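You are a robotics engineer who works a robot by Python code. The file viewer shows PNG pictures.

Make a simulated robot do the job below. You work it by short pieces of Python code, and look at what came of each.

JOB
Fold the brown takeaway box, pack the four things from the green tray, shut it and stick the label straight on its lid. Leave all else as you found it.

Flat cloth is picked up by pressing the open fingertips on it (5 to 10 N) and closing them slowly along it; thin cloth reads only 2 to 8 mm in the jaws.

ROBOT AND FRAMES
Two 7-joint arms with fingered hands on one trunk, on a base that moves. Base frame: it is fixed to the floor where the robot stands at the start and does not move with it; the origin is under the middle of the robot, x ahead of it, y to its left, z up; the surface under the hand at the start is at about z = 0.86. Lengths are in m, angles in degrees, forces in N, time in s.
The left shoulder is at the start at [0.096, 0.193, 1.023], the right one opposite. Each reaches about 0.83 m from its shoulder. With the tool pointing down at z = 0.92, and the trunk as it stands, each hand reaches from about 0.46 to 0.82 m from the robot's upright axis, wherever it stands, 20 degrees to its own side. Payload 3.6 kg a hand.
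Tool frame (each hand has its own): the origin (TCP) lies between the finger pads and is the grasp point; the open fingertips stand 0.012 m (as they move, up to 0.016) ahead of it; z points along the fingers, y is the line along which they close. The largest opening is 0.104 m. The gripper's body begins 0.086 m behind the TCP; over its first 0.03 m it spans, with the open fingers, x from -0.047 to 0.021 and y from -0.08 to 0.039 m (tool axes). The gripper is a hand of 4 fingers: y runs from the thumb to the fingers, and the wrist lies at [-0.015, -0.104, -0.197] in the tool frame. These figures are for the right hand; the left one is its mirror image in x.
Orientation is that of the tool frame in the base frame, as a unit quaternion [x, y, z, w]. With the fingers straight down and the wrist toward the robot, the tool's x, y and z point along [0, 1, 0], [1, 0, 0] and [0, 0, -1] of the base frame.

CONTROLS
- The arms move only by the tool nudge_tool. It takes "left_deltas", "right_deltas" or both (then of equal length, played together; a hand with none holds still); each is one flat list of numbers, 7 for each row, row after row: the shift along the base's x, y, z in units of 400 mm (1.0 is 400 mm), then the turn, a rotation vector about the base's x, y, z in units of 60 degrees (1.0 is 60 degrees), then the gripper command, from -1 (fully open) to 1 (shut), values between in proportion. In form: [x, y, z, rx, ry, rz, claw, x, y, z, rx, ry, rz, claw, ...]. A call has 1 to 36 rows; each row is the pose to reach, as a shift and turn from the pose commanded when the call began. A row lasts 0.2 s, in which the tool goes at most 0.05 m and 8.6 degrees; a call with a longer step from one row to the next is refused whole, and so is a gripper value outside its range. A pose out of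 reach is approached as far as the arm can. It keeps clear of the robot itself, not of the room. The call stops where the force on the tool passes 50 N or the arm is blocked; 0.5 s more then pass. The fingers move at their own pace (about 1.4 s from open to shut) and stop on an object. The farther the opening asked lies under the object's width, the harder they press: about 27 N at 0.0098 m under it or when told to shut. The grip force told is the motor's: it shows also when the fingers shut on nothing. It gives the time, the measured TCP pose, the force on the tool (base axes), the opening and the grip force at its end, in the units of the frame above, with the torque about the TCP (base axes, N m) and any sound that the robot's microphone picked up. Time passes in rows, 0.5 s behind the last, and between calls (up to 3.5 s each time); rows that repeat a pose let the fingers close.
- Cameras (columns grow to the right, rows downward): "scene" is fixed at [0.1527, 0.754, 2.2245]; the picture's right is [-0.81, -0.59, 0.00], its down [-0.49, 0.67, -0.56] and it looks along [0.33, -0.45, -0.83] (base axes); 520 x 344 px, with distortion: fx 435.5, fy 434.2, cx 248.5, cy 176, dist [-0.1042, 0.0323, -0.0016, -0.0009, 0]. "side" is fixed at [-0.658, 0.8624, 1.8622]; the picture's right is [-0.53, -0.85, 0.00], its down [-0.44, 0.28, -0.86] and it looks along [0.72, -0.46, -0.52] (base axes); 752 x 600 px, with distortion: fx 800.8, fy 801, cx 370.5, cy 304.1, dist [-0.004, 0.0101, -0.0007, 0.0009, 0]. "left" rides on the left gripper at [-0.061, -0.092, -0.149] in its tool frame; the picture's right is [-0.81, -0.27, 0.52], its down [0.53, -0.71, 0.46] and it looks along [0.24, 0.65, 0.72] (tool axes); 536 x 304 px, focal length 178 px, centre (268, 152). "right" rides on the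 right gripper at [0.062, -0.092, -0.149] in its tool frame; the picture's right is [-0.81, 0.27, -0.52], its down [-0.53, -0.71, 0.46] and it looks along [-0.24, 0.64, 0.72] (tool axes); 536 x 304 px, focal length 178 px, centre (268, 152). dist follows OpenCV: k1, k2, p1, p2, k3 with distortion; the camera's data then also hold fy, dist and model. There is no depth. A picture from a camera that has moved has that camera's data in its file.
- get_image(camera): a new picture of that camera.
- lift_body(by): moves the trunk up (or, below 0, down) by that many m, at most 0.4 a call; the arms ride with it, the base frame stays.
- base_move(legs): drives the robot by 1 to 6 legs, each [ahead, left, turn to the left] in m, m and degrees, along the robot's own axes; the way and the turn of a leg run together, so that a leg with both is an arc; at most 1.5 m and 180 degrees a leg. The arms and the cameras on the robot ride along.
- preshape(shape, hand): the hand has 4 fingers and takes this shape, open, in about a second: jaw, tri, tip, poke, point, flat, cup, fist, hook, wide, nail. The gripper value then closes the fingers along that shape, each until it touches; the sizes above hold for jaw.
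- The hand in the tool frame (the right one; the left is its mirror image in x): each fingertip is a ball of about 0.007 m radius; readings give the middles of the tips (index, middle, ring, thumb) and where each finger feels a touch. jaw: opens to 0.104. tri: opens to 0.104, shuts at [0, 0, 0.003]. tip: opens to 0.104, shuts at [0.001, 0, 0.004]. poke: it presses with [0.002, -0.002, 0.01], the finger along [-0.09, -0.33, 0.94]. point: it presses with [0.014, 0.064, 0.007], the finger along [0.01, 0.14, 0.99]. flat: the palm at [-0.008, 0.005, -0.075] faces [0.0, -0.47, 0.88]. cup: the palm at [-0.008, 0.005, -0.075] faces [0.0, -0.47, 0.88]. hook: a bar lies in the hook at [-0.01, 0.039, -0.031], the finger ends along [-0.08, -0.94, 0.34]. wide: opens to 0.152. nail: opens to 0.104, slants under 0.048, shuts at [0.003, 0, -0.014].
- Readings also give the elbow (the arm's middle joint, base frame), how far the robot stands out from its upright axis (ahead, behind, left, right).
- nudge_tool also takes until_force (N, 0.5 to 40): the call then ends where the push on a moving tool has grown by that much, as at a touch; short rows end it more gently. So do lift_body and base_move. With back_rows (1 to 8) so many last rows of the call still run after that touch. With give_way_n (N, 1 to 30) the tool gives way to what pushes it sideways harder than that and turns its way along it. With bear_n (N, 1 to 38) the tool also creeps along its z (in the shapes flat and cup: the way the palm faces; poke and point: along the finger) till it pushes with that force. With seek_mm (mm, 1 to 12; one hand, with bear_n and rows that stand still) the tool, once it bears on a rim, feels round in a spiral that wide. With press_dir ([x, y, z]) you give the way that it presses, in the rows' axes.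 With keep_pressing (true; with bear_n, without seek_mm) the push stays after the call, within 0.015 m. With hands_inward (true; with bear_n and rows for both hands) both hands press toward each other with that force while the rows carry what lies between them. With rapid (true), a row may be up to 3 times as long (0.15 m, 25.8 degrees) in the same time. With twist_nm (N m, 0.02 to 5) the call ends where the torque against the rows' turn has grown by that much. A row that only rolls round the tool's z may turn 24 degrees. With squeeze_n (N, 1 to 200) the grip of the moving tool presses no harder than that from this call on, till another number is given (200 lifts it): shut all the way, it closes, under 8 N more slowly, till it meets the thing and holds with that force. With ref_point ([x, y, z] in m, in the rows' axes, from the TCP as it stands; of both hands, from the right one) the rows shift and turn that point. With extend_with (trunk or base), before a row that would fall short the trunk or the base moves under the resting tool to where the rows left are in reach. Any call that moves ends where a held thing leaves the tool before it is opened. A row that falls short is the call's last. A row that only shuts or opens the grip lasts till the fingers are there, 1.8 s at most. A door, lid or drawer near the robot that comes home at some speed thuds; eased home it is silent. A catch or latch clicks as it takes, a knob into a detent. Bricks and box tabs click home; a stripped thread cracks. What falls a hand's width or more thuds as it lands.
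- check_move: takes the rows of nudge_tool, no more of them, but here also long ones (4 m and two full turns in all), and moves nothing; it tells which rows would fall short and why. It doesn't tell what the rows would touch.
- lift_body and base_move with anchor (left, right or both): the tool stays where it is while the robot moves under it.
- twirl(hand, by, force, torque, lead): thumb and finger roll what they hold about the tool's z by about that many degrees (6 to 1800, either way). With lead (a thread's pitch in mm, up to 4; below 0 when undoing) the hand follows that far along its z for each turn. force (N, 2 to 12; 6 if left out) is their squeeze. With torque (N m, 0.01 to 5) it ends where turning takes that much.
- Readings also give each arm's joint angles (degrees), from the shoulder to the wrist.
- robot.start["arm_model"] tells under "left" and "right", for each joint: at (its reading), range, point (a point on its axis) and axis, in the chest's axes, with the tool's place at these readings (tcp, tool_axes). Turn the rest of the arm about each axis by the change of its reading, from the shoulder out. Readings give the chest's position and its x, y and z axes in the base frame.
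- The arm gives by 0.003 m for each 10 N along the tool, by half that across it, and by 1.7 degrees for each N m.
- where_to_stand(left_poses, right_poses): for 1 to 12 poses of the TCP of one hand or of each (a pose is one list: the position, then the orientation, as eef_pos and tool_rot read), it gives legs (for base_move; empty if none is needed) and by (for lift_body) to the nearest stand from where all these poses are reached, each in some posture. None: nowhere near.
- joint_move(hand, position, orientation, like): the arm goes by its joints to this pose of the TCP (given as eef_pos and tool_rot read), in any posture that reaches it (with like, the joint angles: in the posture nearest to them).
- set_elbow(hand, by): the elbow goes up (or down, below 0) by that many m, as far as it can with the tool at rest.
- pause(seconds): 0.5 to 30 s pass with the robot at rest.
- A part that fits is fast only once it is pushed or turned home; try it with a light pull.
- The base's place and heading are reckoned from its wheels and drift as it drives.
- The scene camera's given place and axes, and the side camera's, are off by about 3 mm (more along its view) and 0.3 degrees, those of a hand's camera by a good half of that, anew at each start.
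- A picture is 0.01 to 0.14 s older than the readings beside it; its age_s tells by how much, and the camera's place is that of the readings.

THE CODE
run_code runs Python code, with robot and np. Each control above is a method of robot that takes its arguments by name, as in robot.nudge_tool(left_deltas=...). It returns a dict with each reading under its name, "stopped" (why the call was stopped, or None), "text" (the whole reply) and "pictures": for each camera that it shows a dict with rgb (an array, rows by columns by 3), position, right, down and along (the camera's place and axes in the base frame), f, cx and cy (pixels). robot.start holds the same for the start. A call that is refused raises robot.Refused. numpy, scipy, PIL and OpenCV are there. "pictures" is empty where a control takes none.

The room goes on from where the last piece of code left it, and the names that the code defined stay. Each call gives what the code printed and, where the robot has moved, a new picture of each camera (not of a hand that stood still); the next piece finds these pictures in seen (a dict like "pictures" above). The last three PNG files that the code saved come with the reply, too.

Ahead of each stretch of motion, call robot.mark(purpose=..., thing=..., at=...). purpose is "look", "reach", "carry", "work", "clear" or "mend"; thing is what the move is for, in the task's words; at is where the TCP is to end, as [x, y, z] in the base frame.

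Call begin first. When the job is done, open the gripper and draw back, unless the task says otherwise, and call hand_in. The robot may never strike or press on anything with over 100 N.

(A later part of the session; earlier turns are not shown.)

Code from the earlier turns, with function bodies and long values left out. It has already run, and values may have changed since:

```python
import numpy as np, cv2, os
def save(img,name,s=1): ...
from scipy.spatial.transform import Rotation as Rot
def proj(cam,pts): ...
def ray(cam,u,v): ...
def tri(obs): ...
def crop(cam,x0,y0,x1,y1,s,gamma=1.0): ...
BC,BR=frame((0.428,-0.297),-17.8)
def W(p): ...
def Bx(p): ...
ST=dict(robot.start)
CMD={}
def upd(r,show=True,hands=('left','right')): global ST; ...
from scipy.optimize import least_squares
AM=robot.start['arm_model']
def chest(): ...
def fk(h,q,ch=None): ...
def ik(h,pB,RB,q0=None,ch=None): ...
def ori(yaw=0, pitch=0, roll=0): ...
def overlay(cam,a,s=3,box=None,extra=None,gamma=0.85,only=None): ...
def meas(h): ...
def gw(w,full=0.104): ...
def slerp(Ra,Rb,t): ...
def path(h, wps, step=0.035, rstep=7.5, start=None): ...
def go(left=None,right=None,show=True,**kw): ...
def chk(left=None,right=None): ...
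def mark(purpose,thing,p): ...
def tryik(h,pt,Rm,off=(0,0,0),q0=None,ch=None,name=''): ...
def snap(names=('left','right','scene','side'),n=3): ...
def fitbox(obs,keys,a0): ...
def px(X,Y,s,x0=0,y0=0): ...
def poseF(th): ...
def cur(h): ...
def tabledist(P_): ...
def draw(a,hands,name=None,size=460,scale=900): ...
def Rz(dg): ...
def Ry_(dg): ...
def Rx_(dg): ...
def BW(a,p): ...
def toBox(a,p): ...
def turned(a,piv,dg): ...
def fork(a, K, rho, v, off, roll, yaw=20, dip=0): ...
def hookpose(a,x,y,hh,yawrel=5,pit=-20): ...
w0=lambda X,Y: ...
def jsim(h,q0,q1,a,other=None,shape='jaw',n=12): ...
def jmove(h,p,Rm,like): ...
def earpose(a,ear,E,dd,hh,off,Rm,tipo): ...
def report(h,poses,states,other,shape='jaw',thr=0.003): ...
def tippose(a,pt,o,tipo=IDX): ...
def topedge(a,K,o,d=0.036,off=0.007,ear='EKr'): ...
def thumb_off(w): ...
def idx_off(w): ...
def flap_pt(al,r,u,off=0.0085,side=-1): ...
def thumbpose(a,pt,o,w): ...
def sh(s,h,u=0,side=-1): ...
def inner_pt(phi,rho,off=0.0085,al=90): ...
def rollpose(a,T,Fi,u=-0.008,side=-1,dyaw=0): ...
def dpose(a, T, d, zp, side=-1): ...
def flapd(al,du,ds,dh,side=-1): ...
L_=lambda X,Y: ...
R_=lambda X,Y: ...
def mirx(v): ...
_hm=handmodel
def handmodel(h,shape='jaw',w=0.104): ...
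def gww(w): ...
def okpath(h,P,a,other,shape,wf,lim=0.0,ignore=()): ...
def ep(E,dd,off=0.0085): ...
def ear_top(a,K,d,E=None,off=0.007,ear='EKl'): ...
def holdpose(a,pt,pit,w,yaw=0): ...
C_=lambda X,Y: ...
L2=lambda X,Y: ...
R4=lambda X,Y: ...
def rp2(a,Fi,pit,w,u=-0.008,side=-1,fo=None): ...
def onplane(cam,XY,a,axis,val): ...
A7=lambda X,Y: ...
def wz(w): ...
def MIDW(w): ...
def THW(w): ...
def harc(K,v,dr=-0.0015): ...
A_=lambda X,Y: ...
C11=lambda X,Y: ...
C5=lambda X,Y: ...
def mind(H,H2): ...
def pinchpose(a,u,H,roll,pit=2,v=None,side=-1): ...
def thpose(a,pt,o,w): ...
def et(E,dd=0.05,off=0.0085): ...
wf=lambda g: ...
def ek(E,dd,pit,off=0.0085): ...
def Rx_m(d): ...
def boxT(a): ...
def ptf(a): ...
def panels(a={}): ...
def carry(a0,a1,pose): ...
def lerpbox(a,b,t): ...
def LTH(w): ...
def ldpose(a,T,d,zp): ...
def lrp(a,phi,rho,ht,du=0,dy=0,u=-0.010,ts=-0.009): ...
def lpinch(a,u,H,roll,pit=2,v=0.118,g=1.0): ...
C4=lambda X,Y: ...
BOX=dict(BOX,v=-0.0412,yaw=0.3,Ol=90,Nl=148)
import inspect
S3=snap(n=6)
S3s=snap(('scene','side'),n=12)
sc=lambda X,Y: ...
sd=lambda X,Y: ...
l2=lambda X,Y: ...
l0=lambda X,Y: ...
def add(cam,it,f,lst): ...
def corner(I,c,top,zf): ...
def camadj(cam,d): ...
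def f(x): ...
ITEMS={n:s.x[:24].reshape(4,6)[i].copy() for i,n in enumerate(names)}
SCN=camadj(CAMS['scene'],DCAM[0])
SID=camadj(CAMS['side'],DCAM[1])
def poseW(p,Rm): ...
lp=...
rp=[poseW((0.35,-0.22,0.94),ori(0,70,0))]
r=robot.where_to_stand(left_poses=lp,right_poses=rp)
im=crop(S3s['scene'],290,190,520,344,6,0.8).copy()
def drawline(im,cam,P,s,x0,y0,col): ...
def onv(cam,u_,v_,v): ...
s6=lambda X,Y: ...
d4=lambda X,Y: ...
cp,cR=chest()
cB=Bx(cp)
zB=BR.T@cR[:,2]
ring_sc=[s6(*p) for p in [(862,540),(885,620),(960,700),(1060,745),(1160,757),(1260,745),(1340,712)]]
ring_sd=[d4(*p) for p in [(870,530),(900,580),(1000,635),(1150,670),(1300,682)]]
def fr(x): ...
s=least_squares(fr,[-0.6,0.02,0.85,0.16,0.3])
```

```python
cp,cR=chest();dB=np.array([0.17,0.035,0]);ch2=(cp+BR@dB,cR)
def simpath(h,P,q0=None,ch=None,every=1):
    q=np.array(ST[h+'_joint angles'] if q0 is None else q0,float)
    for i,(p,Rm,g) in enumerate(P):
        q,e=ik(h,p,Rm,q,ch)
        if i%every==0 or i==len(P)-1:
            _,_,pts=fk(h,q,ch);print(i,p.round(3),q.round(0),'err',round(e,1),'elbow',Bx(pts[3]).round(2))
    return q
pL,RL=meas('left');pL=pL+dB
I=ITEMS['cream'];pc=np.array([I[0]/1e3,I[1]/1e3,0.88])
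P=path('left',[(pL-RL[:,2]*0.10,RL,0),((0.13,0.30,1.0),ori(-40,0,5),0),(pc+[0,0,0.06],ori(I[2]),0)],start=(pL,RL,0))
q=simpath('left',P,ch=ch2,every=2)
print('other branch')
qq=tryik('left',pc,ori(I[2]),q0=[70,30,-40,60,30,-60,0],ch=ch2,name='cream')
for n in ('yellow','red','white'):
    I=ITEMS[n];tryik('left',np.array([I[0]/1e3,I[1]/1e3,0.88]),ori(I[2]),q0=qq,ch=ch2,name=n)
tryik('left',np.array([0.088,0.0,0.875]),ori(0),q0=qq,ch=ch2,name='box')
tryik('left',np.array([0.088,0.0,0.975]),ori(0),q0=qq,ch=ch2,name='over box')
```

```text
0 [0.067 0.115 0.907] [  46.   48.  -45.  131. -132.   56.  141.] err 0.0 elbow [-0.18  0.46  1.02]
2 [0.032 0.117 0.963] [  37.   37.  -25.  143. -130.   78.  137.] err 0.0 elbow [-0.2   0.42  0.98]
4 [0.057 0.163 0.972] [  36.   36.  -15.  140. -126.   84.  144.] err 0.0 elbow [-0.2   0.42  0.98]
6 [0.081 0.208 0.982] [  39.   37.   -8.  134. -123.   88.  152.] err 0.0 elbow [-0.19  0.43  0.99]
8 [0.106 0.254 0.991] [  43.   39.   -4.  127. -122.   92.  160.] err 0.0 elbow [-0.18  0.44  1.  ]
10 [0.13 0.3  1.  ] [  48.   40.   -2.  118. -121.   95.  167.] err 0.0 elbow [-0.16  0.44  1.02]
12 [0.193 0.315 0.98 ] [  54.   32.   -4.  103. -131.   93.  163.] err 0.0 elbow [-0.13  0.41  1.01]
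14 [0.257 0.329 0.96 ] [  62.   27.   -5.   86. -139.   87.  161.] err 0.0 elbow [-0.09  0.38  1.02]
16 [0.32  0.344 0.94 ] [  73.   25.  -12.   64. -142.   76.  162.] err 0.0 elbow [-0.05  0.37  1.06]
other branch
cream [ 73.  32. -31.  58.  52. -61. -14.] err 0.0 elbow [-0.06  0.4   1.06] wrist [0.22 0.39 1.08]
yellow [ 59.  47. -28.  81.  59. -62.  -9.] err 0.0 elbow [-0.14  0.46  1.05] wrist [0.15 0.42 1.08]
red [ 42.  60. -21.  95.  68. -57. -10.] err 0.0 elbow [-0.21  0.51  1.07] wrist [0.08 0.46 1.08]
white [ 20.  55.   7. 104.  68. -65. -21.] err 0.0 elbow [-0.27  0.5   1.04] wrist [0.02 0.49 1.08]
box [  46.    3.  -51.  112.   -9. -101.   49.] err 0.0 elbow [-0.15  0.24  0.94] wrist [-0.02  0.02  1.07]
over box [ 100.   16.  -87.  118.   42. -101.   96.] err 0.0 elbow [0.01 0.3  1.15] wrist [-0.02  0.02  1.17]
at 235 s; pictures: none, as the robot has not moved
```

```python
pl,Rl=cur('left');pr,Rr_=cur('right');print(pl,pr)
ml,_=meas('left')
sh=np.array([0.035,0.045,0])
l1=np.array([ml[0],pl[1]*0.5+ml[1]*0.5,ml[2]-0.001])
PL=[(l1,Rl,1)]+[(l1+[0,0,dz]+sh*t,Rl,1) for dz,t in ((0.007,0),(0.012,0.15),(0.014,0.45),(0.014,0.8),(0.014,1))]
r1=pr+[0,0,0.001]
PR=[(r1,Rr_,1)]+[(r1+[0,0,dz]+sh*t,Rr_,1) for dz,t in ((0.007,0),(0.012,0.15),(0.014,0.45),(0.014,0.8),(0.014,1))]
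c=chk(PL,PR)
if 'every row' in c['text']:
    mark('carry','brown takeaway box',PL[-1][0]+[0.17,0.01,-0.014])
    r=go(PL,PR)
```

```text
[-0.087   0.0814  0.8671] [-0.0942 -0.1583  0.8783]
every row is in reach
left fingertips at the last pose, as now bent (base frame): [[0.412, -0.172, 0.884], [0.426, -0.177, 0.893], [0.437, -0.182, 0.906], [0.424, -0.155, 0.889]]
right fingertips at the last pose, as now bent (base frame): [[0.338, -0.376, 0.885], [0.352, -0.379, 0.893], [0.365, -0.383, 0.903], [0.337, -0.394, 0.894]]
t 236.6 stopped: None
  left B [-0.0496  0.1245  0.8896] y [-0.01 -1.    0.03] z [ 0.55 -0.03 -0.83] F_B [-0.8  1.6 -0.4] w 0.0087 gf 9.9 q [69.7, 58.8, -70.3, 119.2, -120.9, 35.1, 137.9]
  right B [-0.058  -0.1125  0.8916] y [ 0.01  0.98 -0.19] z [ 0.48 -0.17 -0.86] F_B [ 0.3 -1.8 -0.1] w 0.0093 gf 24.8 q [38.1, 29.2, -20.2, 121.8, 45.7, -84.7, -63.3]
  > left_touch: [[-0.0056, 0.0038, 0.0031], [0.0107, 0.0055, 0.0032], [0.0287, 0.0044, 0.0003], [0.0012, -0.0048, 0.0028]]
  > right_touch: [[0.0057, 0.0078, 0.0048], [-0.011, 0.0059, 0.0043], [-0.0277, 0.0025, 0.001], [-0.0011, -0.0032, 0.0002]]
  > left joints allow a turn about the tool's z of: [240.0, -60.0]
  > right joints allow a turn about the tool's z of: [70.0, -210.0]
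at 237 s; pictures: scene, right, left, side
```

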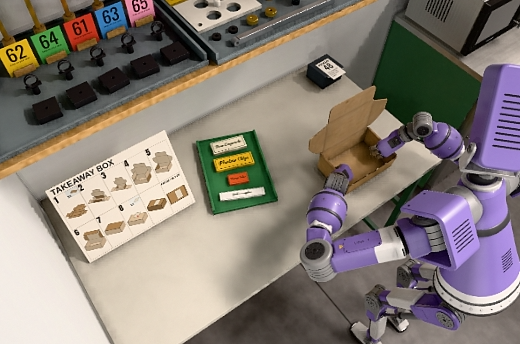

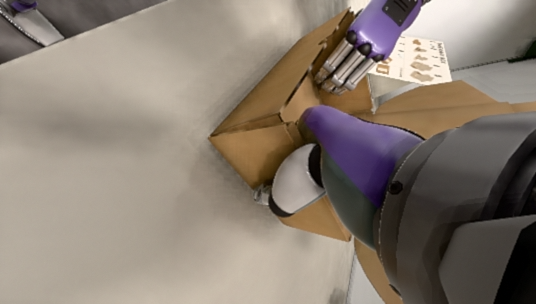

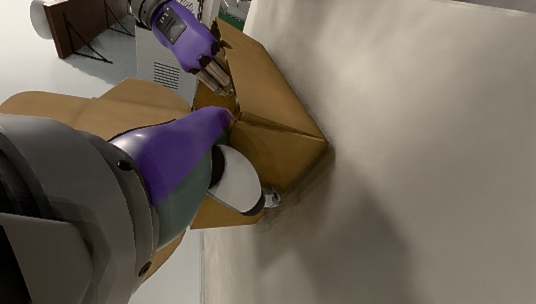

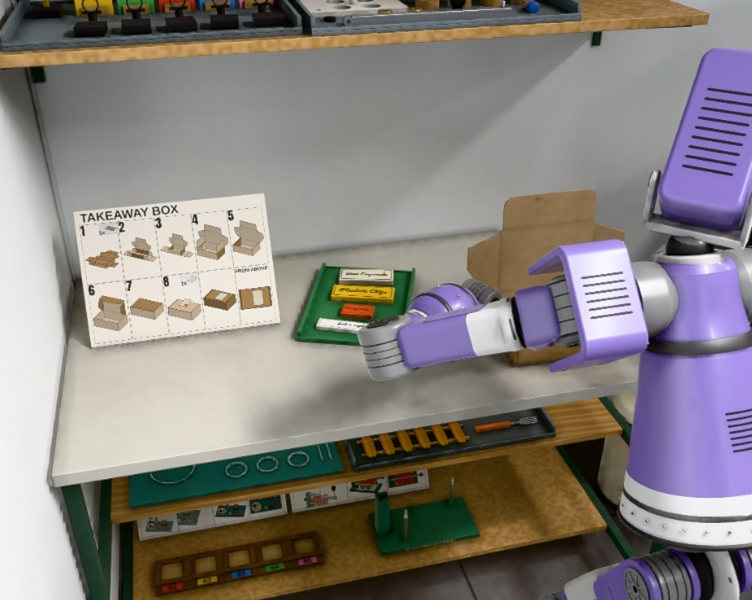

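```python
print(Bx(ST['right_elbow']),Bx(ST['left_elbow']))
pre={h:meas(h) for h in('left','right')}
r=upd(robot.base_move(legs=[[0.17,0.01,0.0]]));CMD.clear()
print(r['text'])
```

```text
[-0.3616 -0.318   0.9634] [-0.3185  0.4597  1.1006]
t 238.4 stopped: None
  left B [0.1194 0.1333 0.8896] y [-0.01 -1.    0.02] z [ 0.55 -0.03 -0.83] F_B [-0.2  3.1  0.6] w 0.0088 gf 9.7 q [69.6, 58.7, -70.2, 119.2, -121.5, 35.2, 138.1]
  right B [ 0.1096 -0.1019  0.8914] y [ 0.01  0.98 -0.19] z [ 0.48 -0.17 -0.86] F_B [ 0.6 -3.5  0.3] w 0.0091 gf 24.7 q [38.0, 29.3, -20.1, 121.7, 45.7, -84.4, -63.4]
  > left_touch: [[-0.0057, 0.0037, 0.0037], [0.0107, 0.0058, 0.0038], [0.0277, 0.0048, 0.0007], [0.0007, -0.0055, 0.0025]]
  > right_touch: [[0.0066, 0.0085, 0.0058], [-0.0111, 0.0063, 0.0048], [-0.0276, 0.0027, 0.0016], [-0.0012, -0.0028, -0.0002]]
time_s: 238.4
left_eef_pos: [0.5824, -0.2066, 0.8896]
left_tool_rot: [0.946, -0.15, 0.283, 0.058]
left_wrist_force: [0.8, 3.0, 0.6]
left_ft_torque: [0.03, 0.04, 0.04]
left_grip_width: 0.0088
left_gripper_force: 9.7
left_shape: wide
left_fingertips: [[-0.0056, 0.0096, 0.0037], [0.0111, 0.0106, 0.0045], [0.0277, 0.0104, -0.0003], [0.0013, -0.0108, 0.002]]
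left_touch: [[-0.0057, 0.0037, 0.0037], [0.0107, 0.0058, 0.0038], [0.0277, 0.0048, 0.0007], [0.0007, -0.0055, 0.0025]]
left_joint angles: [69.6, 58.7, -70.2, 119.2, -121.5, 35.2, 138.1]
left_elbow: [0.4307, 0.1949, 1.1007]
right_eef_pos: [0.5012, -0.4275, 0.8914]
right_tool_rot: [0.13, 0.955, -0.131, 0.231]
right_wrist_force: [-0.5, -3.5, 0.3]
right_ft_torque: [0.15, -0.06, -0.06]
right_grip_width: 0.0091
right_gripper_force: 24.7
right_shape: jaw
right_fingertips: [[0.0049, 0.0114, 0.0038], [-0.0108, 0.0111, 0.003], [-0.0273, 0.0087, 0.0004], [-0.0011, -0.0074, 0.0014]]
right_touch: [[0.0066, 0.0085, 0.0058], [-0.0111, 0.0063, 0.0048], [-0.0276, 0.0027, 0.0016], [-0.0012, -0.0028, -0.0002]]
right_joint angles: [38.0, 29.3, -20.1, 121.7, 45.7, -84.4, -63.4]
right_elbow: [0.1502, -0.5347, 0.9604]
trunk travel left (down, up): [-0.45, 0.086]
robot x, y, heading: [0.105, -0.1629, -17.8]
stands out: [0.501, 0.26, 0.516, 0.408]
chest position: [0.1422, -0.1777, 1.23]
chest axes: [[0.8752, -0.2809, -0.3938], [0.3056, 0.9522, -0.0001], [0.375, -0.1203, 0.9192]]
at 238 s; pictures: scene, right, left, side
```

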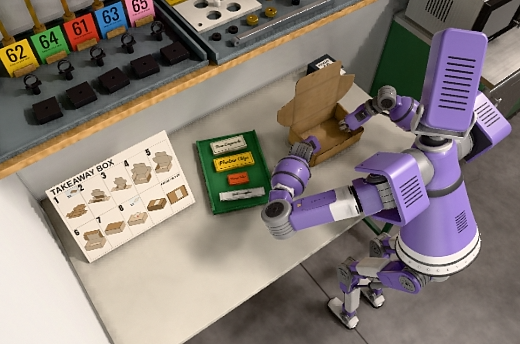

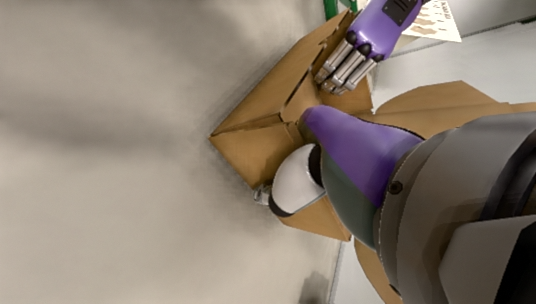

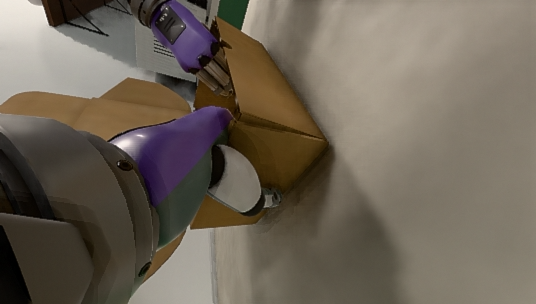

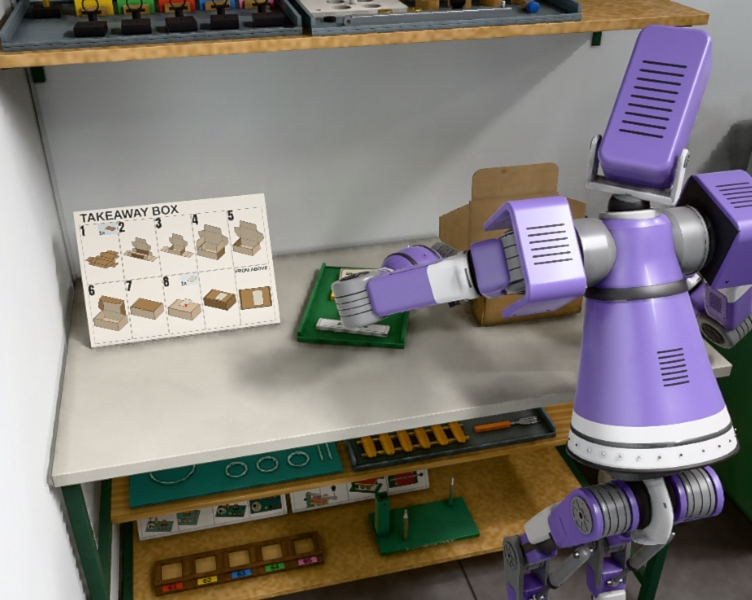

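```python
pl,Rl=cur('left');pr,Rr_=cur('right')
PL=[(pl+[0,-0.0005*i/4,-0.004*i],Rl,1) for i in range(1,5)]
PR=[(pr+[0,0.0005*i/4,-0.0043*i],Rr_,1) for i in range(1,5)]
mark('carry','brown takeaway box',pl+[0,0,-0.013])
r=go(PL,PR,until_force=2.5)
S4=snap(n=4)
BOX.update(u=0.1155,v=0.0145,yaw=-1.0)
save(overlay(S4['left'],BOX,2.6),'a.png');save(overlay(S4['right'],BOX,2.6),'b.png')
```

```text
t 239.7 stopped: stopped in row 4 (left hand): the force on the tool changed by as much as was asked; the commanded pose now lies on the row's line, as far along as the tool got
  left B [0.1187 0.131  0.8804] y [-0.01 -1.    0.02] z [ 0.55 -0.03 -0.83] F_B [-0.2  1.3 -0.1] w 0.0091 gf 9.2 q [68.6, 58.2, -70.2, 118.3, -121.9, 34.7, 137.6]
  right B [ 0.1109 -0.1028  0.8815] y [ 0.01  0.98 -0.19] z [ 0.48 -0.17 -0.86] F_B [-0.3 -2.1 -0.4] w 0.009 gf 25.0 q [37.0, 29.3, -20.3, 120.7, 45.5, -82.6, -64.3]
  > left_touch: [[-0.0055, 0.0042, 0.003], [0.0121, 0.0041, 0.0033], [0.0278, 0.0044, 0.0003], [0.0014, -0.0053, 0.0022]]
  > right_touch: [[0.0057, 0.0088, 0.0061], [-0.0106, 0.0065, 0.0036], -, [-0.0004, -0.0033, -0.0004]]
  > left joints allow a turn about the tool's z of: [240.0, -60.0]
  > right joints allow a turn about the tool's z of: [70.0, -210.0]
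  > stopped in row 4 (left hand): the force on the tool changed by as much as was asked; the commanded pose now lies on the row's line, as far along as the tool got
at 240 s; pictures: scene, right, left, side, a.png, b.png
```

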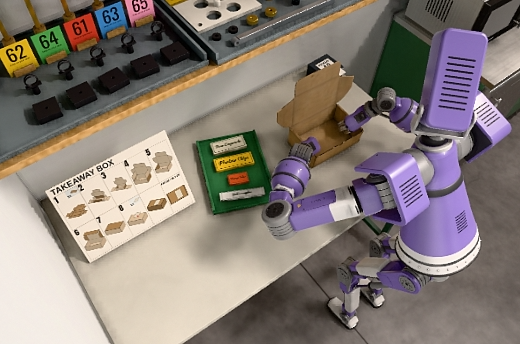

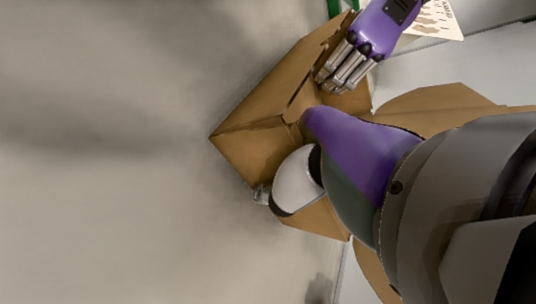

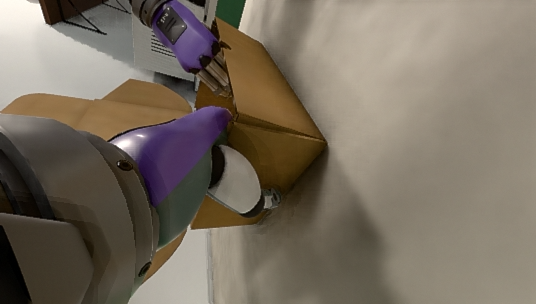

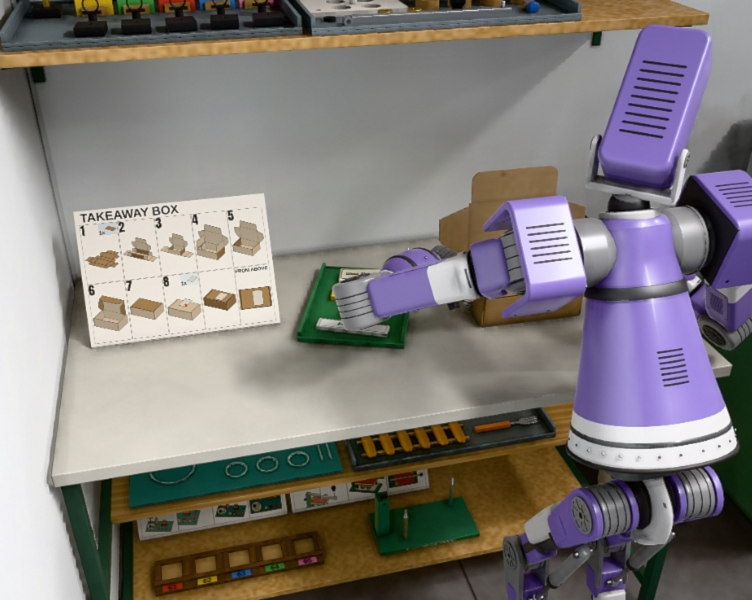

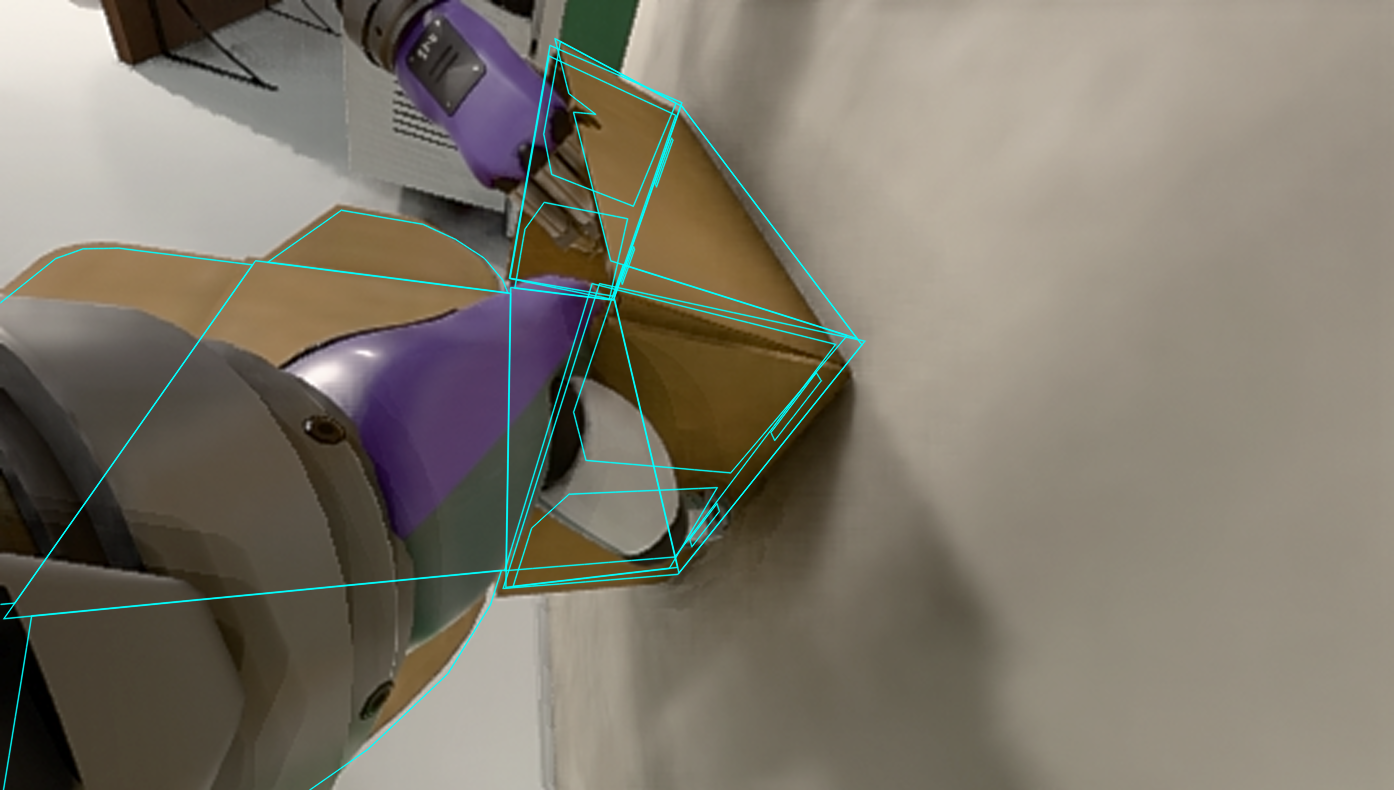

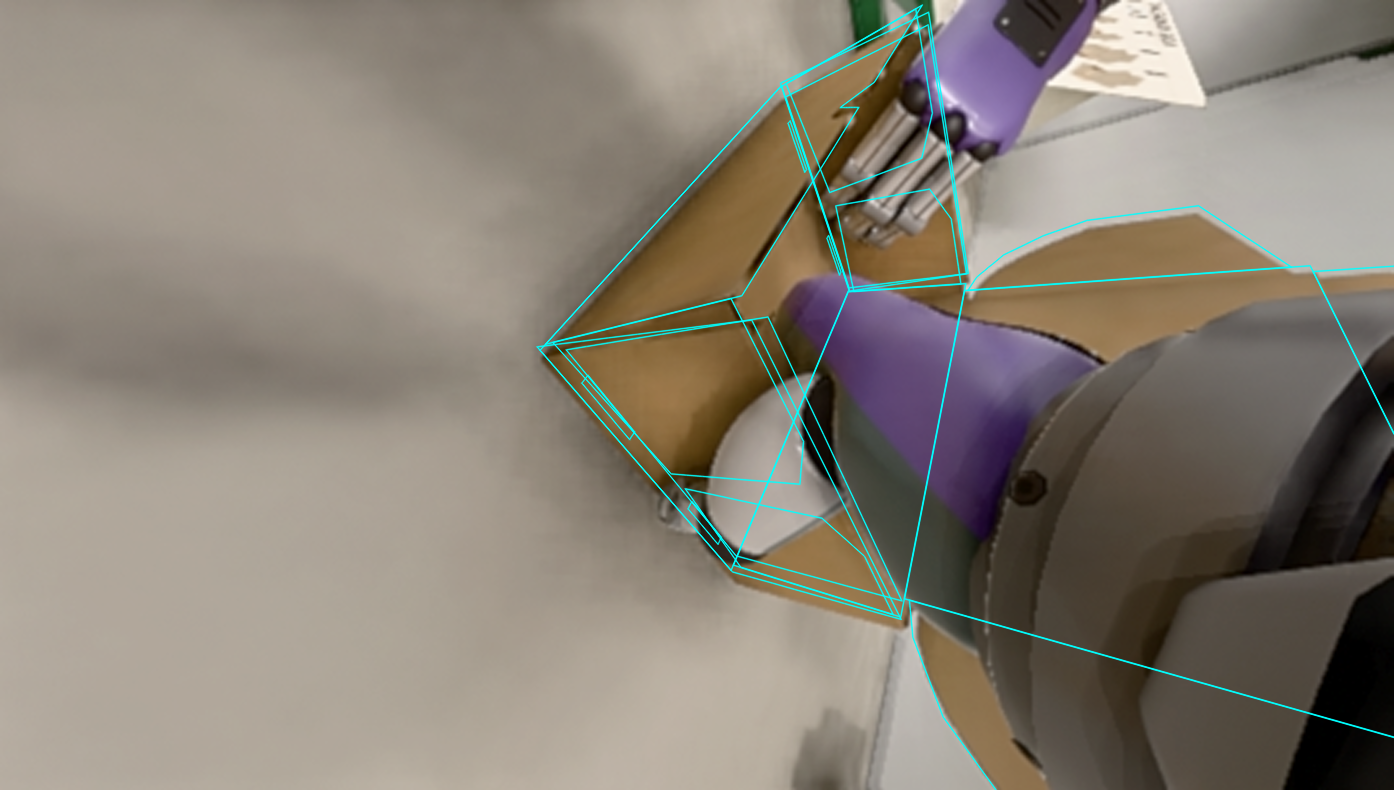

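```python
L26=lambda X,Y:px(X,Y,2.6,0,0)
BOX=fitbox([(S4['left'],'floor',(-0.078,0.1225),L26(851,372)),(S4['left'],'floor',(-0.078,-0.1225),L26(679,109)),(S4['right'],'floor',(-0.078,-0.1225),L26(542,356)),(S4['right'],'floor',(-0.078,0.1225),L26(782,97)),
 (S4['left'],'Ol',(0.078,0.206),L26(494,597)),(S4['right'],'Or',(0.078,-0.206),L26(906,630)),(S4['right'],'Wl',(0.277,0.181),L26(1196,211)),(S4['left'],'Wr',(0.277,-0.181),L26(338,205)),
 (S4['right'],'F',(-0.158,-0.118),L26(745,303)),(S4['left'],'F',(-0.158,0.118),L26(610,290))],['u','v','yaw','K','F'],dict(BOX,Wr=0,L=0))
def flatR(f,n):
    f=np.array(f,float);f/=np.linalg.norm(f);n=np.array(n,float);n=n-f*(f@n);n/=np.linalg.norm(n)
    c,s=0.882,0.471;y=c*f-s*n;z=s*f+c*n;y/=np.linalg.norm(y);z/=np.linalg.norm(z);return np.c_[np.cross(y,z),y,z]
def clapR(h,beta,gam):
    s=1 if h=='right' else -1;b,g=np.radians([beta,gam])
    return Rz(BOX['yaw'])@flatR((np.cos(b)*np.cos(g),s*np.sin(b)*np.cos(g),-np.sin(g)),(-np.sin(b),s*np.cos(b),0))
FT={'right':np.array([[0.0105,0.097,-0.025],[-0.011,0.104,-0.02],[-0.033,0.097,-0.023]])};FT['left']=FT['right']*[-1,1,1]
pr,Rr_=cur('right');pl,Rl=cur('left')
Rc=clapR('right',35,20);pc_=BW(BOX,(0.11,-0.235,0.185))-Rc@FT['right'][1];print(pc_)
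PR=[(pr,Rr_,gw(0.04))]+path('right',[(pr+[0,0,0.085],Rr_,gw(0.04),0.03),(pr+[-0.02,-0.06,0.14],slerp(Rr_,Rc,0.25),gw(0.06)),(pc_,Rc,-1)],start=(pr,Rr_,gw(0.04)),rstep=8.2)
simpath('right',PR,every=2)
print(okpath('right',PR[1:],BOX,None,'jaw',lambda g:0.052*(1-g),lim=0.0))
p1=np.array([0.10,0.215,1.0])
PL=[(pl,Rl,gww(0.04))]+path('left',[(pl+[0,0,0.085],Rl,gww(0.04),0.03),(p1,Rl,gww(0.072))],start=(pl,Rl,gww(0.04)))
q1=simpath('left',PL,every=2)
print(okpath('left',PL[1:],BOX,None,'wide',wf,lim=0.0))
I=ITEMS['cream'];ph=np.array([I[0]/1e3,I[1]/1e3,0.95])
q2=tryik('left',ph,ori(I[2]),q0=[73,32,-31,58,52,-61,-14],name='hover')
jsim('left',q1,q2,BOX)
```

```text
{'u': 0.1223, 'v': 0.0138, 'yaw': -2.2289, 'K': 88.0329, 'F': 84.0659} res [-0.2 -1.1  0.1  0.1  1.   0.4  2.   0.3  0.5 -1.5  0.5  0.2  1.6 -0.9  1.6  1.3  0.7 -1.4 -2.3 -0. ]
[ 0.1251 -0.2091  1.084 ]
0 [ 0.111 -0.103  0.882] [ 41.  36. -27. 120.  48. -77. -59.] err 0.0 elbow [-0.19 -0.34  0.98]
2 [ 0.111 -0.103  0.938] [ 56.  47. -39. 125.  57. -74. -46.] err 0.0 elbow [-0.15 -0.38  1.04]
4 [ 0.107 -0.115  0.977] [ 67.  55. -45. 125.  70. -70. -38.] err 0.0 elbow [-0.14 -0.41  1.1 ]
6 [ 0.099 -0.139  1.   ] [ 71.  62. -45. 122.  84. -66. -33.] err 0.0 elbow [-0.15 -0.43  1.13]
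8 [ 0.091 -0.163  1.022] [ 72.  68. -44. 118.  97. -64. -30.] err 0.0 elbow [-0.17 -0.45  1.15]
10 [ 0.096 -0.169  1.03 ] [ 70.  68. -41. 112. 105. -64. -24.] err 0.0 elbow [-0.18 -0.45  1.15]
12 [ 0.101 -0.176  1.039] [ 65.  67. -35. 106. 111. -65. -17.] err 0.0 elbow [-0.18 -0.45  1.14]
14 [ 0.106 -0.183  1.048] [ 58.  65. -26. 102. 114. -67.  -8.] err 0.0 elbow [-0.19 -0.44  1.12]
16 [ 0.11  -0.189  1.057] [ 50.  61. -15. 100. 114. -69.   4.] err 0.0 elbow [-0.19 -0.44  1.09]
18 [ 0.115 -0.196  1.066] [ 44.  57.  -6.  99. 113. -70.  16.] err 0.0 elbow [-0.2  -0.43  1.07]
20 [ 0.12  -0.202  1.075] [ 38.  53.   2. 100. 111. -70.  30.] err 0.0 elbow [-0.21 -0.42  1.05]
22 [ 0.125 -0.209  1.084] [ 33.  50.   9. 102. 109. -68.  45.] err 0.0 elbow [-0.23 -0.41  1.03]
True
0 [0.119 0.131 0.88 ] [  58.   55.  -57.  118. -122.   41.  132.] err 0.0 elbow [-0.16  0.46  1.07]
2 [0.119 0.131 0.937] [  51.   50.  -39.  124. -118.   56.  130.] err 0.0 elbow [-0.17  0.45  1.04]
4 [0.112 0.159 0.977] [  49.   52.  -28.  127. -111.   63.  127.] err 0.0 elbow [-0.18  0.46  1.05]
6 [0.1   0.215 1.   ] [ 43.  65. -19. 128. -97.  58. 120.] err 0.0 elbow [-0.22  0.5   1.1 ]
True
hover [ 79.  36. -32.  60.  56. -68. -14.] err 0.0 elbow [-0.06  0.39  1.1 ] wrist [0.22 0.39 1.15]
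0.0 [-0.03   0.2    0.139] elbow [-0.22  0.5   1.1 ] []
0.09 [0.006 0.17  0.183] elbow [-0.2   0.49  1.09] []
0.18 [0.049 0.164 0.237] elbow [-0.19  0.48  1.08] []
0.27 [0.097 0.185 0.288] elbow [-0.18  0.47  1.08] []
0.36 [0.145 0.229 0.323] elbow [-0.16  0.47  1.08] []
0.45 [0.188 0.286 0.333] elbow [-0.15  0.46  1.07] []
0.55 [0.222 0.344 0.315] elbow [-0.13  0.45  1.07] []
0.64 [0.242 0.389 0.273] elbow [-0.12  0.44  1.08] []
0.73 [0.247 0.411 0.217] elbow [-0.1   0.43  1.08] []
0.82 [0.237 0.407 0.16 ] elbow [-0.09  0.41  1.08] []
0.91 [0.215 0.38  0.115] elbow [-0.07  0.4   1.09] []
1.0 [0.184 0.337 0.089] elbow [-0.06  0.39  1.1 ] []
at 240 s; pictures: none, as the robot has not moved
```

```python
def jdev(h,q0,q1,n=21):
    ps=np.array([Bx(fk(h,np.array(q0)*(1-t)+np.array(q1)*t)[0]) for t in np.linspace(0,1,n)])
    d=ps[-1]-ps[0];t=np.clip((ps-ps[0])@d/(d@d),0,1);dev=np.linalg.norm(ps-ps[0]-t[:,None]*d,axis=1)
    return dev.max().round(3),ps[:,2].max().round(3),np.linalg.norm(np.diff(ps,axis=0),axis=1).sum().round(3)
for p1,R1 in (((0.10,0.215,1.0),Rl),((0.12,0.25,1.02),ori(-80,10,45)),((0.13,0.27,1.03),ori(-75,15,50)),((0.13,0.27,1.0),ori(-85,10,45))):
    PL=[(pl,Rl,gww(0.04))]+path('left',[(pl+[0,0,0.085],Rl,gww(0.04),0.03),(p1,R1,gww(0.072))],start=(pl,Rl,gww(0.04)))
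    q=np.array(ST['left_joint angles'])
    for p,Rm,g in PL: q,e=ik('left',p,Rm,q)
    for ph,Rh in (((0.32,0.344,0.95),ori(-17.6)),((0.31,0.35,0.98),ori(-17.6,20)),((0.30,0.35,1.02),ori(-17.6,35))):
        q2,e2=ik('left',ph,Rh,[73,32,-31,58,52,-61,-14])
        print(p1,q.round(0),q2.round(0),jdev('left',q,q2),okpath('left',PL[1:],BOX,None,'wide',wf))
```

```text
(0.1, 0.215, 1.0) [ 43.  65. -19. 128. -97.  58. 120.] [ 79.  36. -32.  60.  56. -68. -14.] (np.float64(0.238), np.float64(1.193), np.float64(0.725)) True
(0.1, 0.215, 1.0) [ 43.  65. -19. 128. -97.  58. 120.] [ 62.  43. -19.  80.  60. -52. -13.] (np.float64(0.219), np.float64(1.2), np.float64(0.651)) True
(0.1, 0.215, 1.0) [ 43.  65. -19. 128. -97.  58. 120.] [ 50.  43.  -7.  90.  63. -42. -17.] (np.float64(0.206), np.float64(1.213), np.float64(0.61)) True
(0.12, 0.25, 1.02) [ 23.  62.   2. 127. -96.  49. 109.] [ 79.  36. -32.  60.  56. -68. -14.] (np.float64(0.204), np.float64(1.166), np.float64(0.627)) True
(0.12, 0.25, 1.02) [ 23.  62.   2. 127. -96.  49. 109.] [ 62.  43. -19.  80.  60. -52. -13.] (np.float64(0.187), np.float64(1.179), np.float64(0.561)) True
(0.12, 0.25, 1.02) [ 23.  62.   2. 127. -96.  49. 109.] [ 50.  43.  -7.  90.  63. -42. -17.] (np.float64(0.171), np.float64(1.191), np.float64(0.52)) True
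(0.13, 0.27, 1.03) [ 17.  59.  10. 126. -93.  46. 101.] [ 79.  36. -32.  60.  56. -68. -14.] (np.float64(0.194), np.float64(1.155), np.float64(0.585)) True
(0.13, 0.27, 1.03) [ 17.  59.  10. 126. -93.  46. 101.] [ 62.  43. -19.  80.  60. -52. -13.] (np.float64(0.177), np.float64(1.17), np.float64(0.523)) True
(0.13, 0.27, 1.03) [ 17.  59.  10. 126. -93.  46. 101.] [ 50.  43.  -7.  90.  63. -42. -17.] (np.float64(0.161), np.float64(1.183), np.float64(0.483)) True
(0.13, 0.27, 1.0) [ 23.  67.  -2. 119. -81.  45.  91.] [ 79.  36. -32.  60.  56. -68. -14.] (np.float64(0.187), np.float64(1.132), np.float64(0.588)) True
(0.13, 0.27, 1.0) [ 23.  67.  -2. 119. -81.  45.  91.] [ 62.  43. -19.  80.  60. -52. -13.] (np.float64(0.167), np.float64(1.148), np.float64(0.518)) True
(0.13, 0.27, 1.0) [ 23.  67.  -2. 119. -81.  45.  91.] [ 50.  43.  -7.  90.  63. -42. -17.] (np.float64(0.147), np.float64(1.163), np.float64(0.476)) True
at 240 s; pictures: none, as the robot has not moved
```

```python
p1=np.array([0.13,0.27,1.0]);R1=ori(-85,10,45)
PR=[(pr,Rr_,gw(0.04))]+path('right',[(pr+[0,0,0.085],Rr_,gw(0.04),0.03),(pr+[-0.015,-0.06,0.135],slerp(Rr_,Rc,0.25),gw(0.06)),(pc_,Rc,-1)],start=(pr,Rr_,gw(0.04)),rstep=8.3)
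PLa=[(pl,Rl,gww(0.04))]+path('left',[(pl+[0,0,0.085],Rl,gww(0.04),0.03)],start=(pl,Rl,gww(0.04)))
nrest=len(PR)-len(PLa)
PL=PLa+[(PLa[-1][0]+(p1-PLa[-1][0])*t,slerp(Rl,R1,t),gww(0.04+0.032*t)) for t in np.arange(1,nrest+1)/nrest]
print(len(PL),len(PR))
c=chk(PL,PR)
if 'every row' in c['text'] and okpath('left',PL[1:],BOX,None,'wide',wf) and okpath('right',PR[1:],BOX,None,'jaw',lambda g:0.052*(1-g)):
    mark('clear','brown takeaway box',p1)
    r=go(PL,PR,squeeze_n=8)
```

```text
23 23
every row is in reach
left fingertips at the last pose, as now bent (base frame): [[0.63, -0.087, 0.996], [0.641, -0.091, 1.007], [0.65, -0.093, 1.022], [0.641, -0.069, 0.999]]
right fingertips at the last pose, as now bent (base frame): [[0.493, -0.533, 1.086], [0.488, -0.534, 1.071], [0.481, -0.537, 1.055], [0.473, -0.531, 1.086]]
t 245.8 stopped: None
  left B [0.13   0.2723 1.0004] y [-0.03 -0.99  0.12] z [ 0.71 -0.11 -0.69] F_B [-0.1 -0.4 -0.7] w 0.0692 gf 0.0 q [66.4, 85.8, -58.2, 119.0, -58.5, 24.2, 78.1]
  right B [ 0.1242 -0.2096  1.0826] y [ 0.95  0.05 -0.3 ] z [-0.11  0.98 -0.16] F_B [ 0.2 -0.6 -0.7] w 0.0984 gf 0.0 q [37.5, 34.4, 19.6, 102.8, 95.6, -84.7, 48.8]
  > left joints allow a turn about the tool's z of: [200.0, -20.0]
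  > right joints allow a turn about the tool's z of: [120.0, -110.0]
at 246 s; pictures: scene, right, left, side
```

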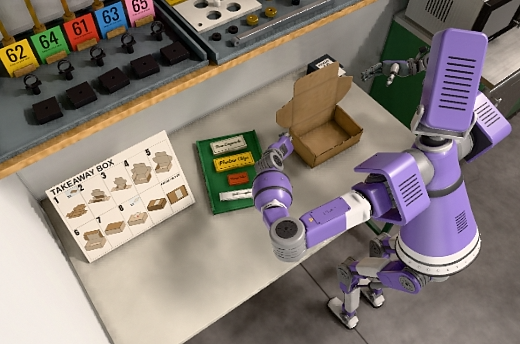

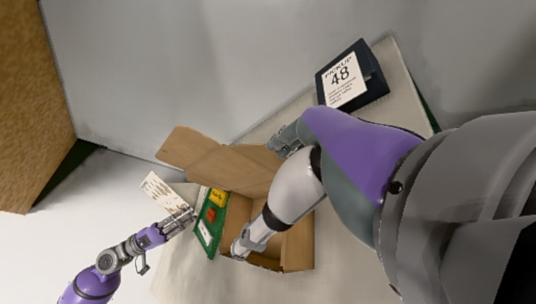

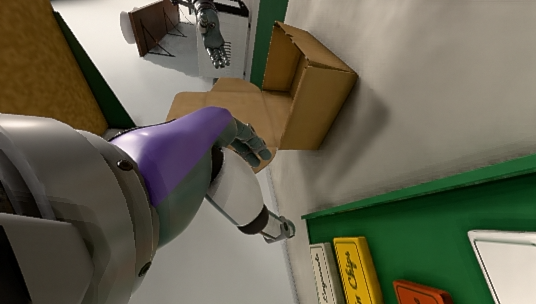

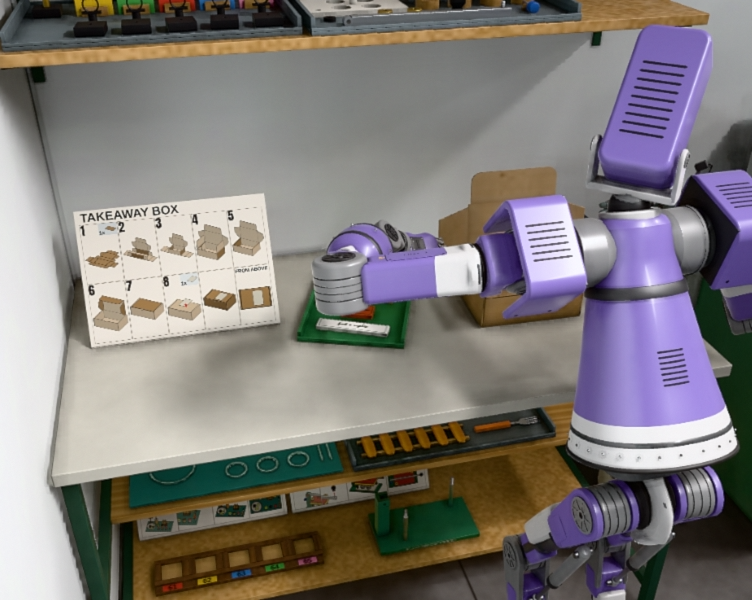

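```python
S5=snap(n=6)
print(ST['left_fingertips'],ST['right_fingertips'])
save(overlay(S5['left'],BOX,5,(150,0,400,200)),'a.png')
save(overlay(S5['right'],BOX,5.5,(140,110,340,290)),'b.png')
save(crop(S5['right'],300,25,410,125,11),'c.png')
```

```text
[[-0.0066, 0.0421, 0.0043], [0.0108, 0.043, 0.0029], [0.0278, 0.0429, -0.0001], [-0.0002, -0.0441, 0.0042]] [[0.0062, 0.058, 0.0033], [-0.0098, 0.0592, 0.0033], [-0.0291, 0.0587, -0.0001], [-0.0003, -0.059, 0.002]]
at 246 s; pictures: a.png, b.png, c.png
```

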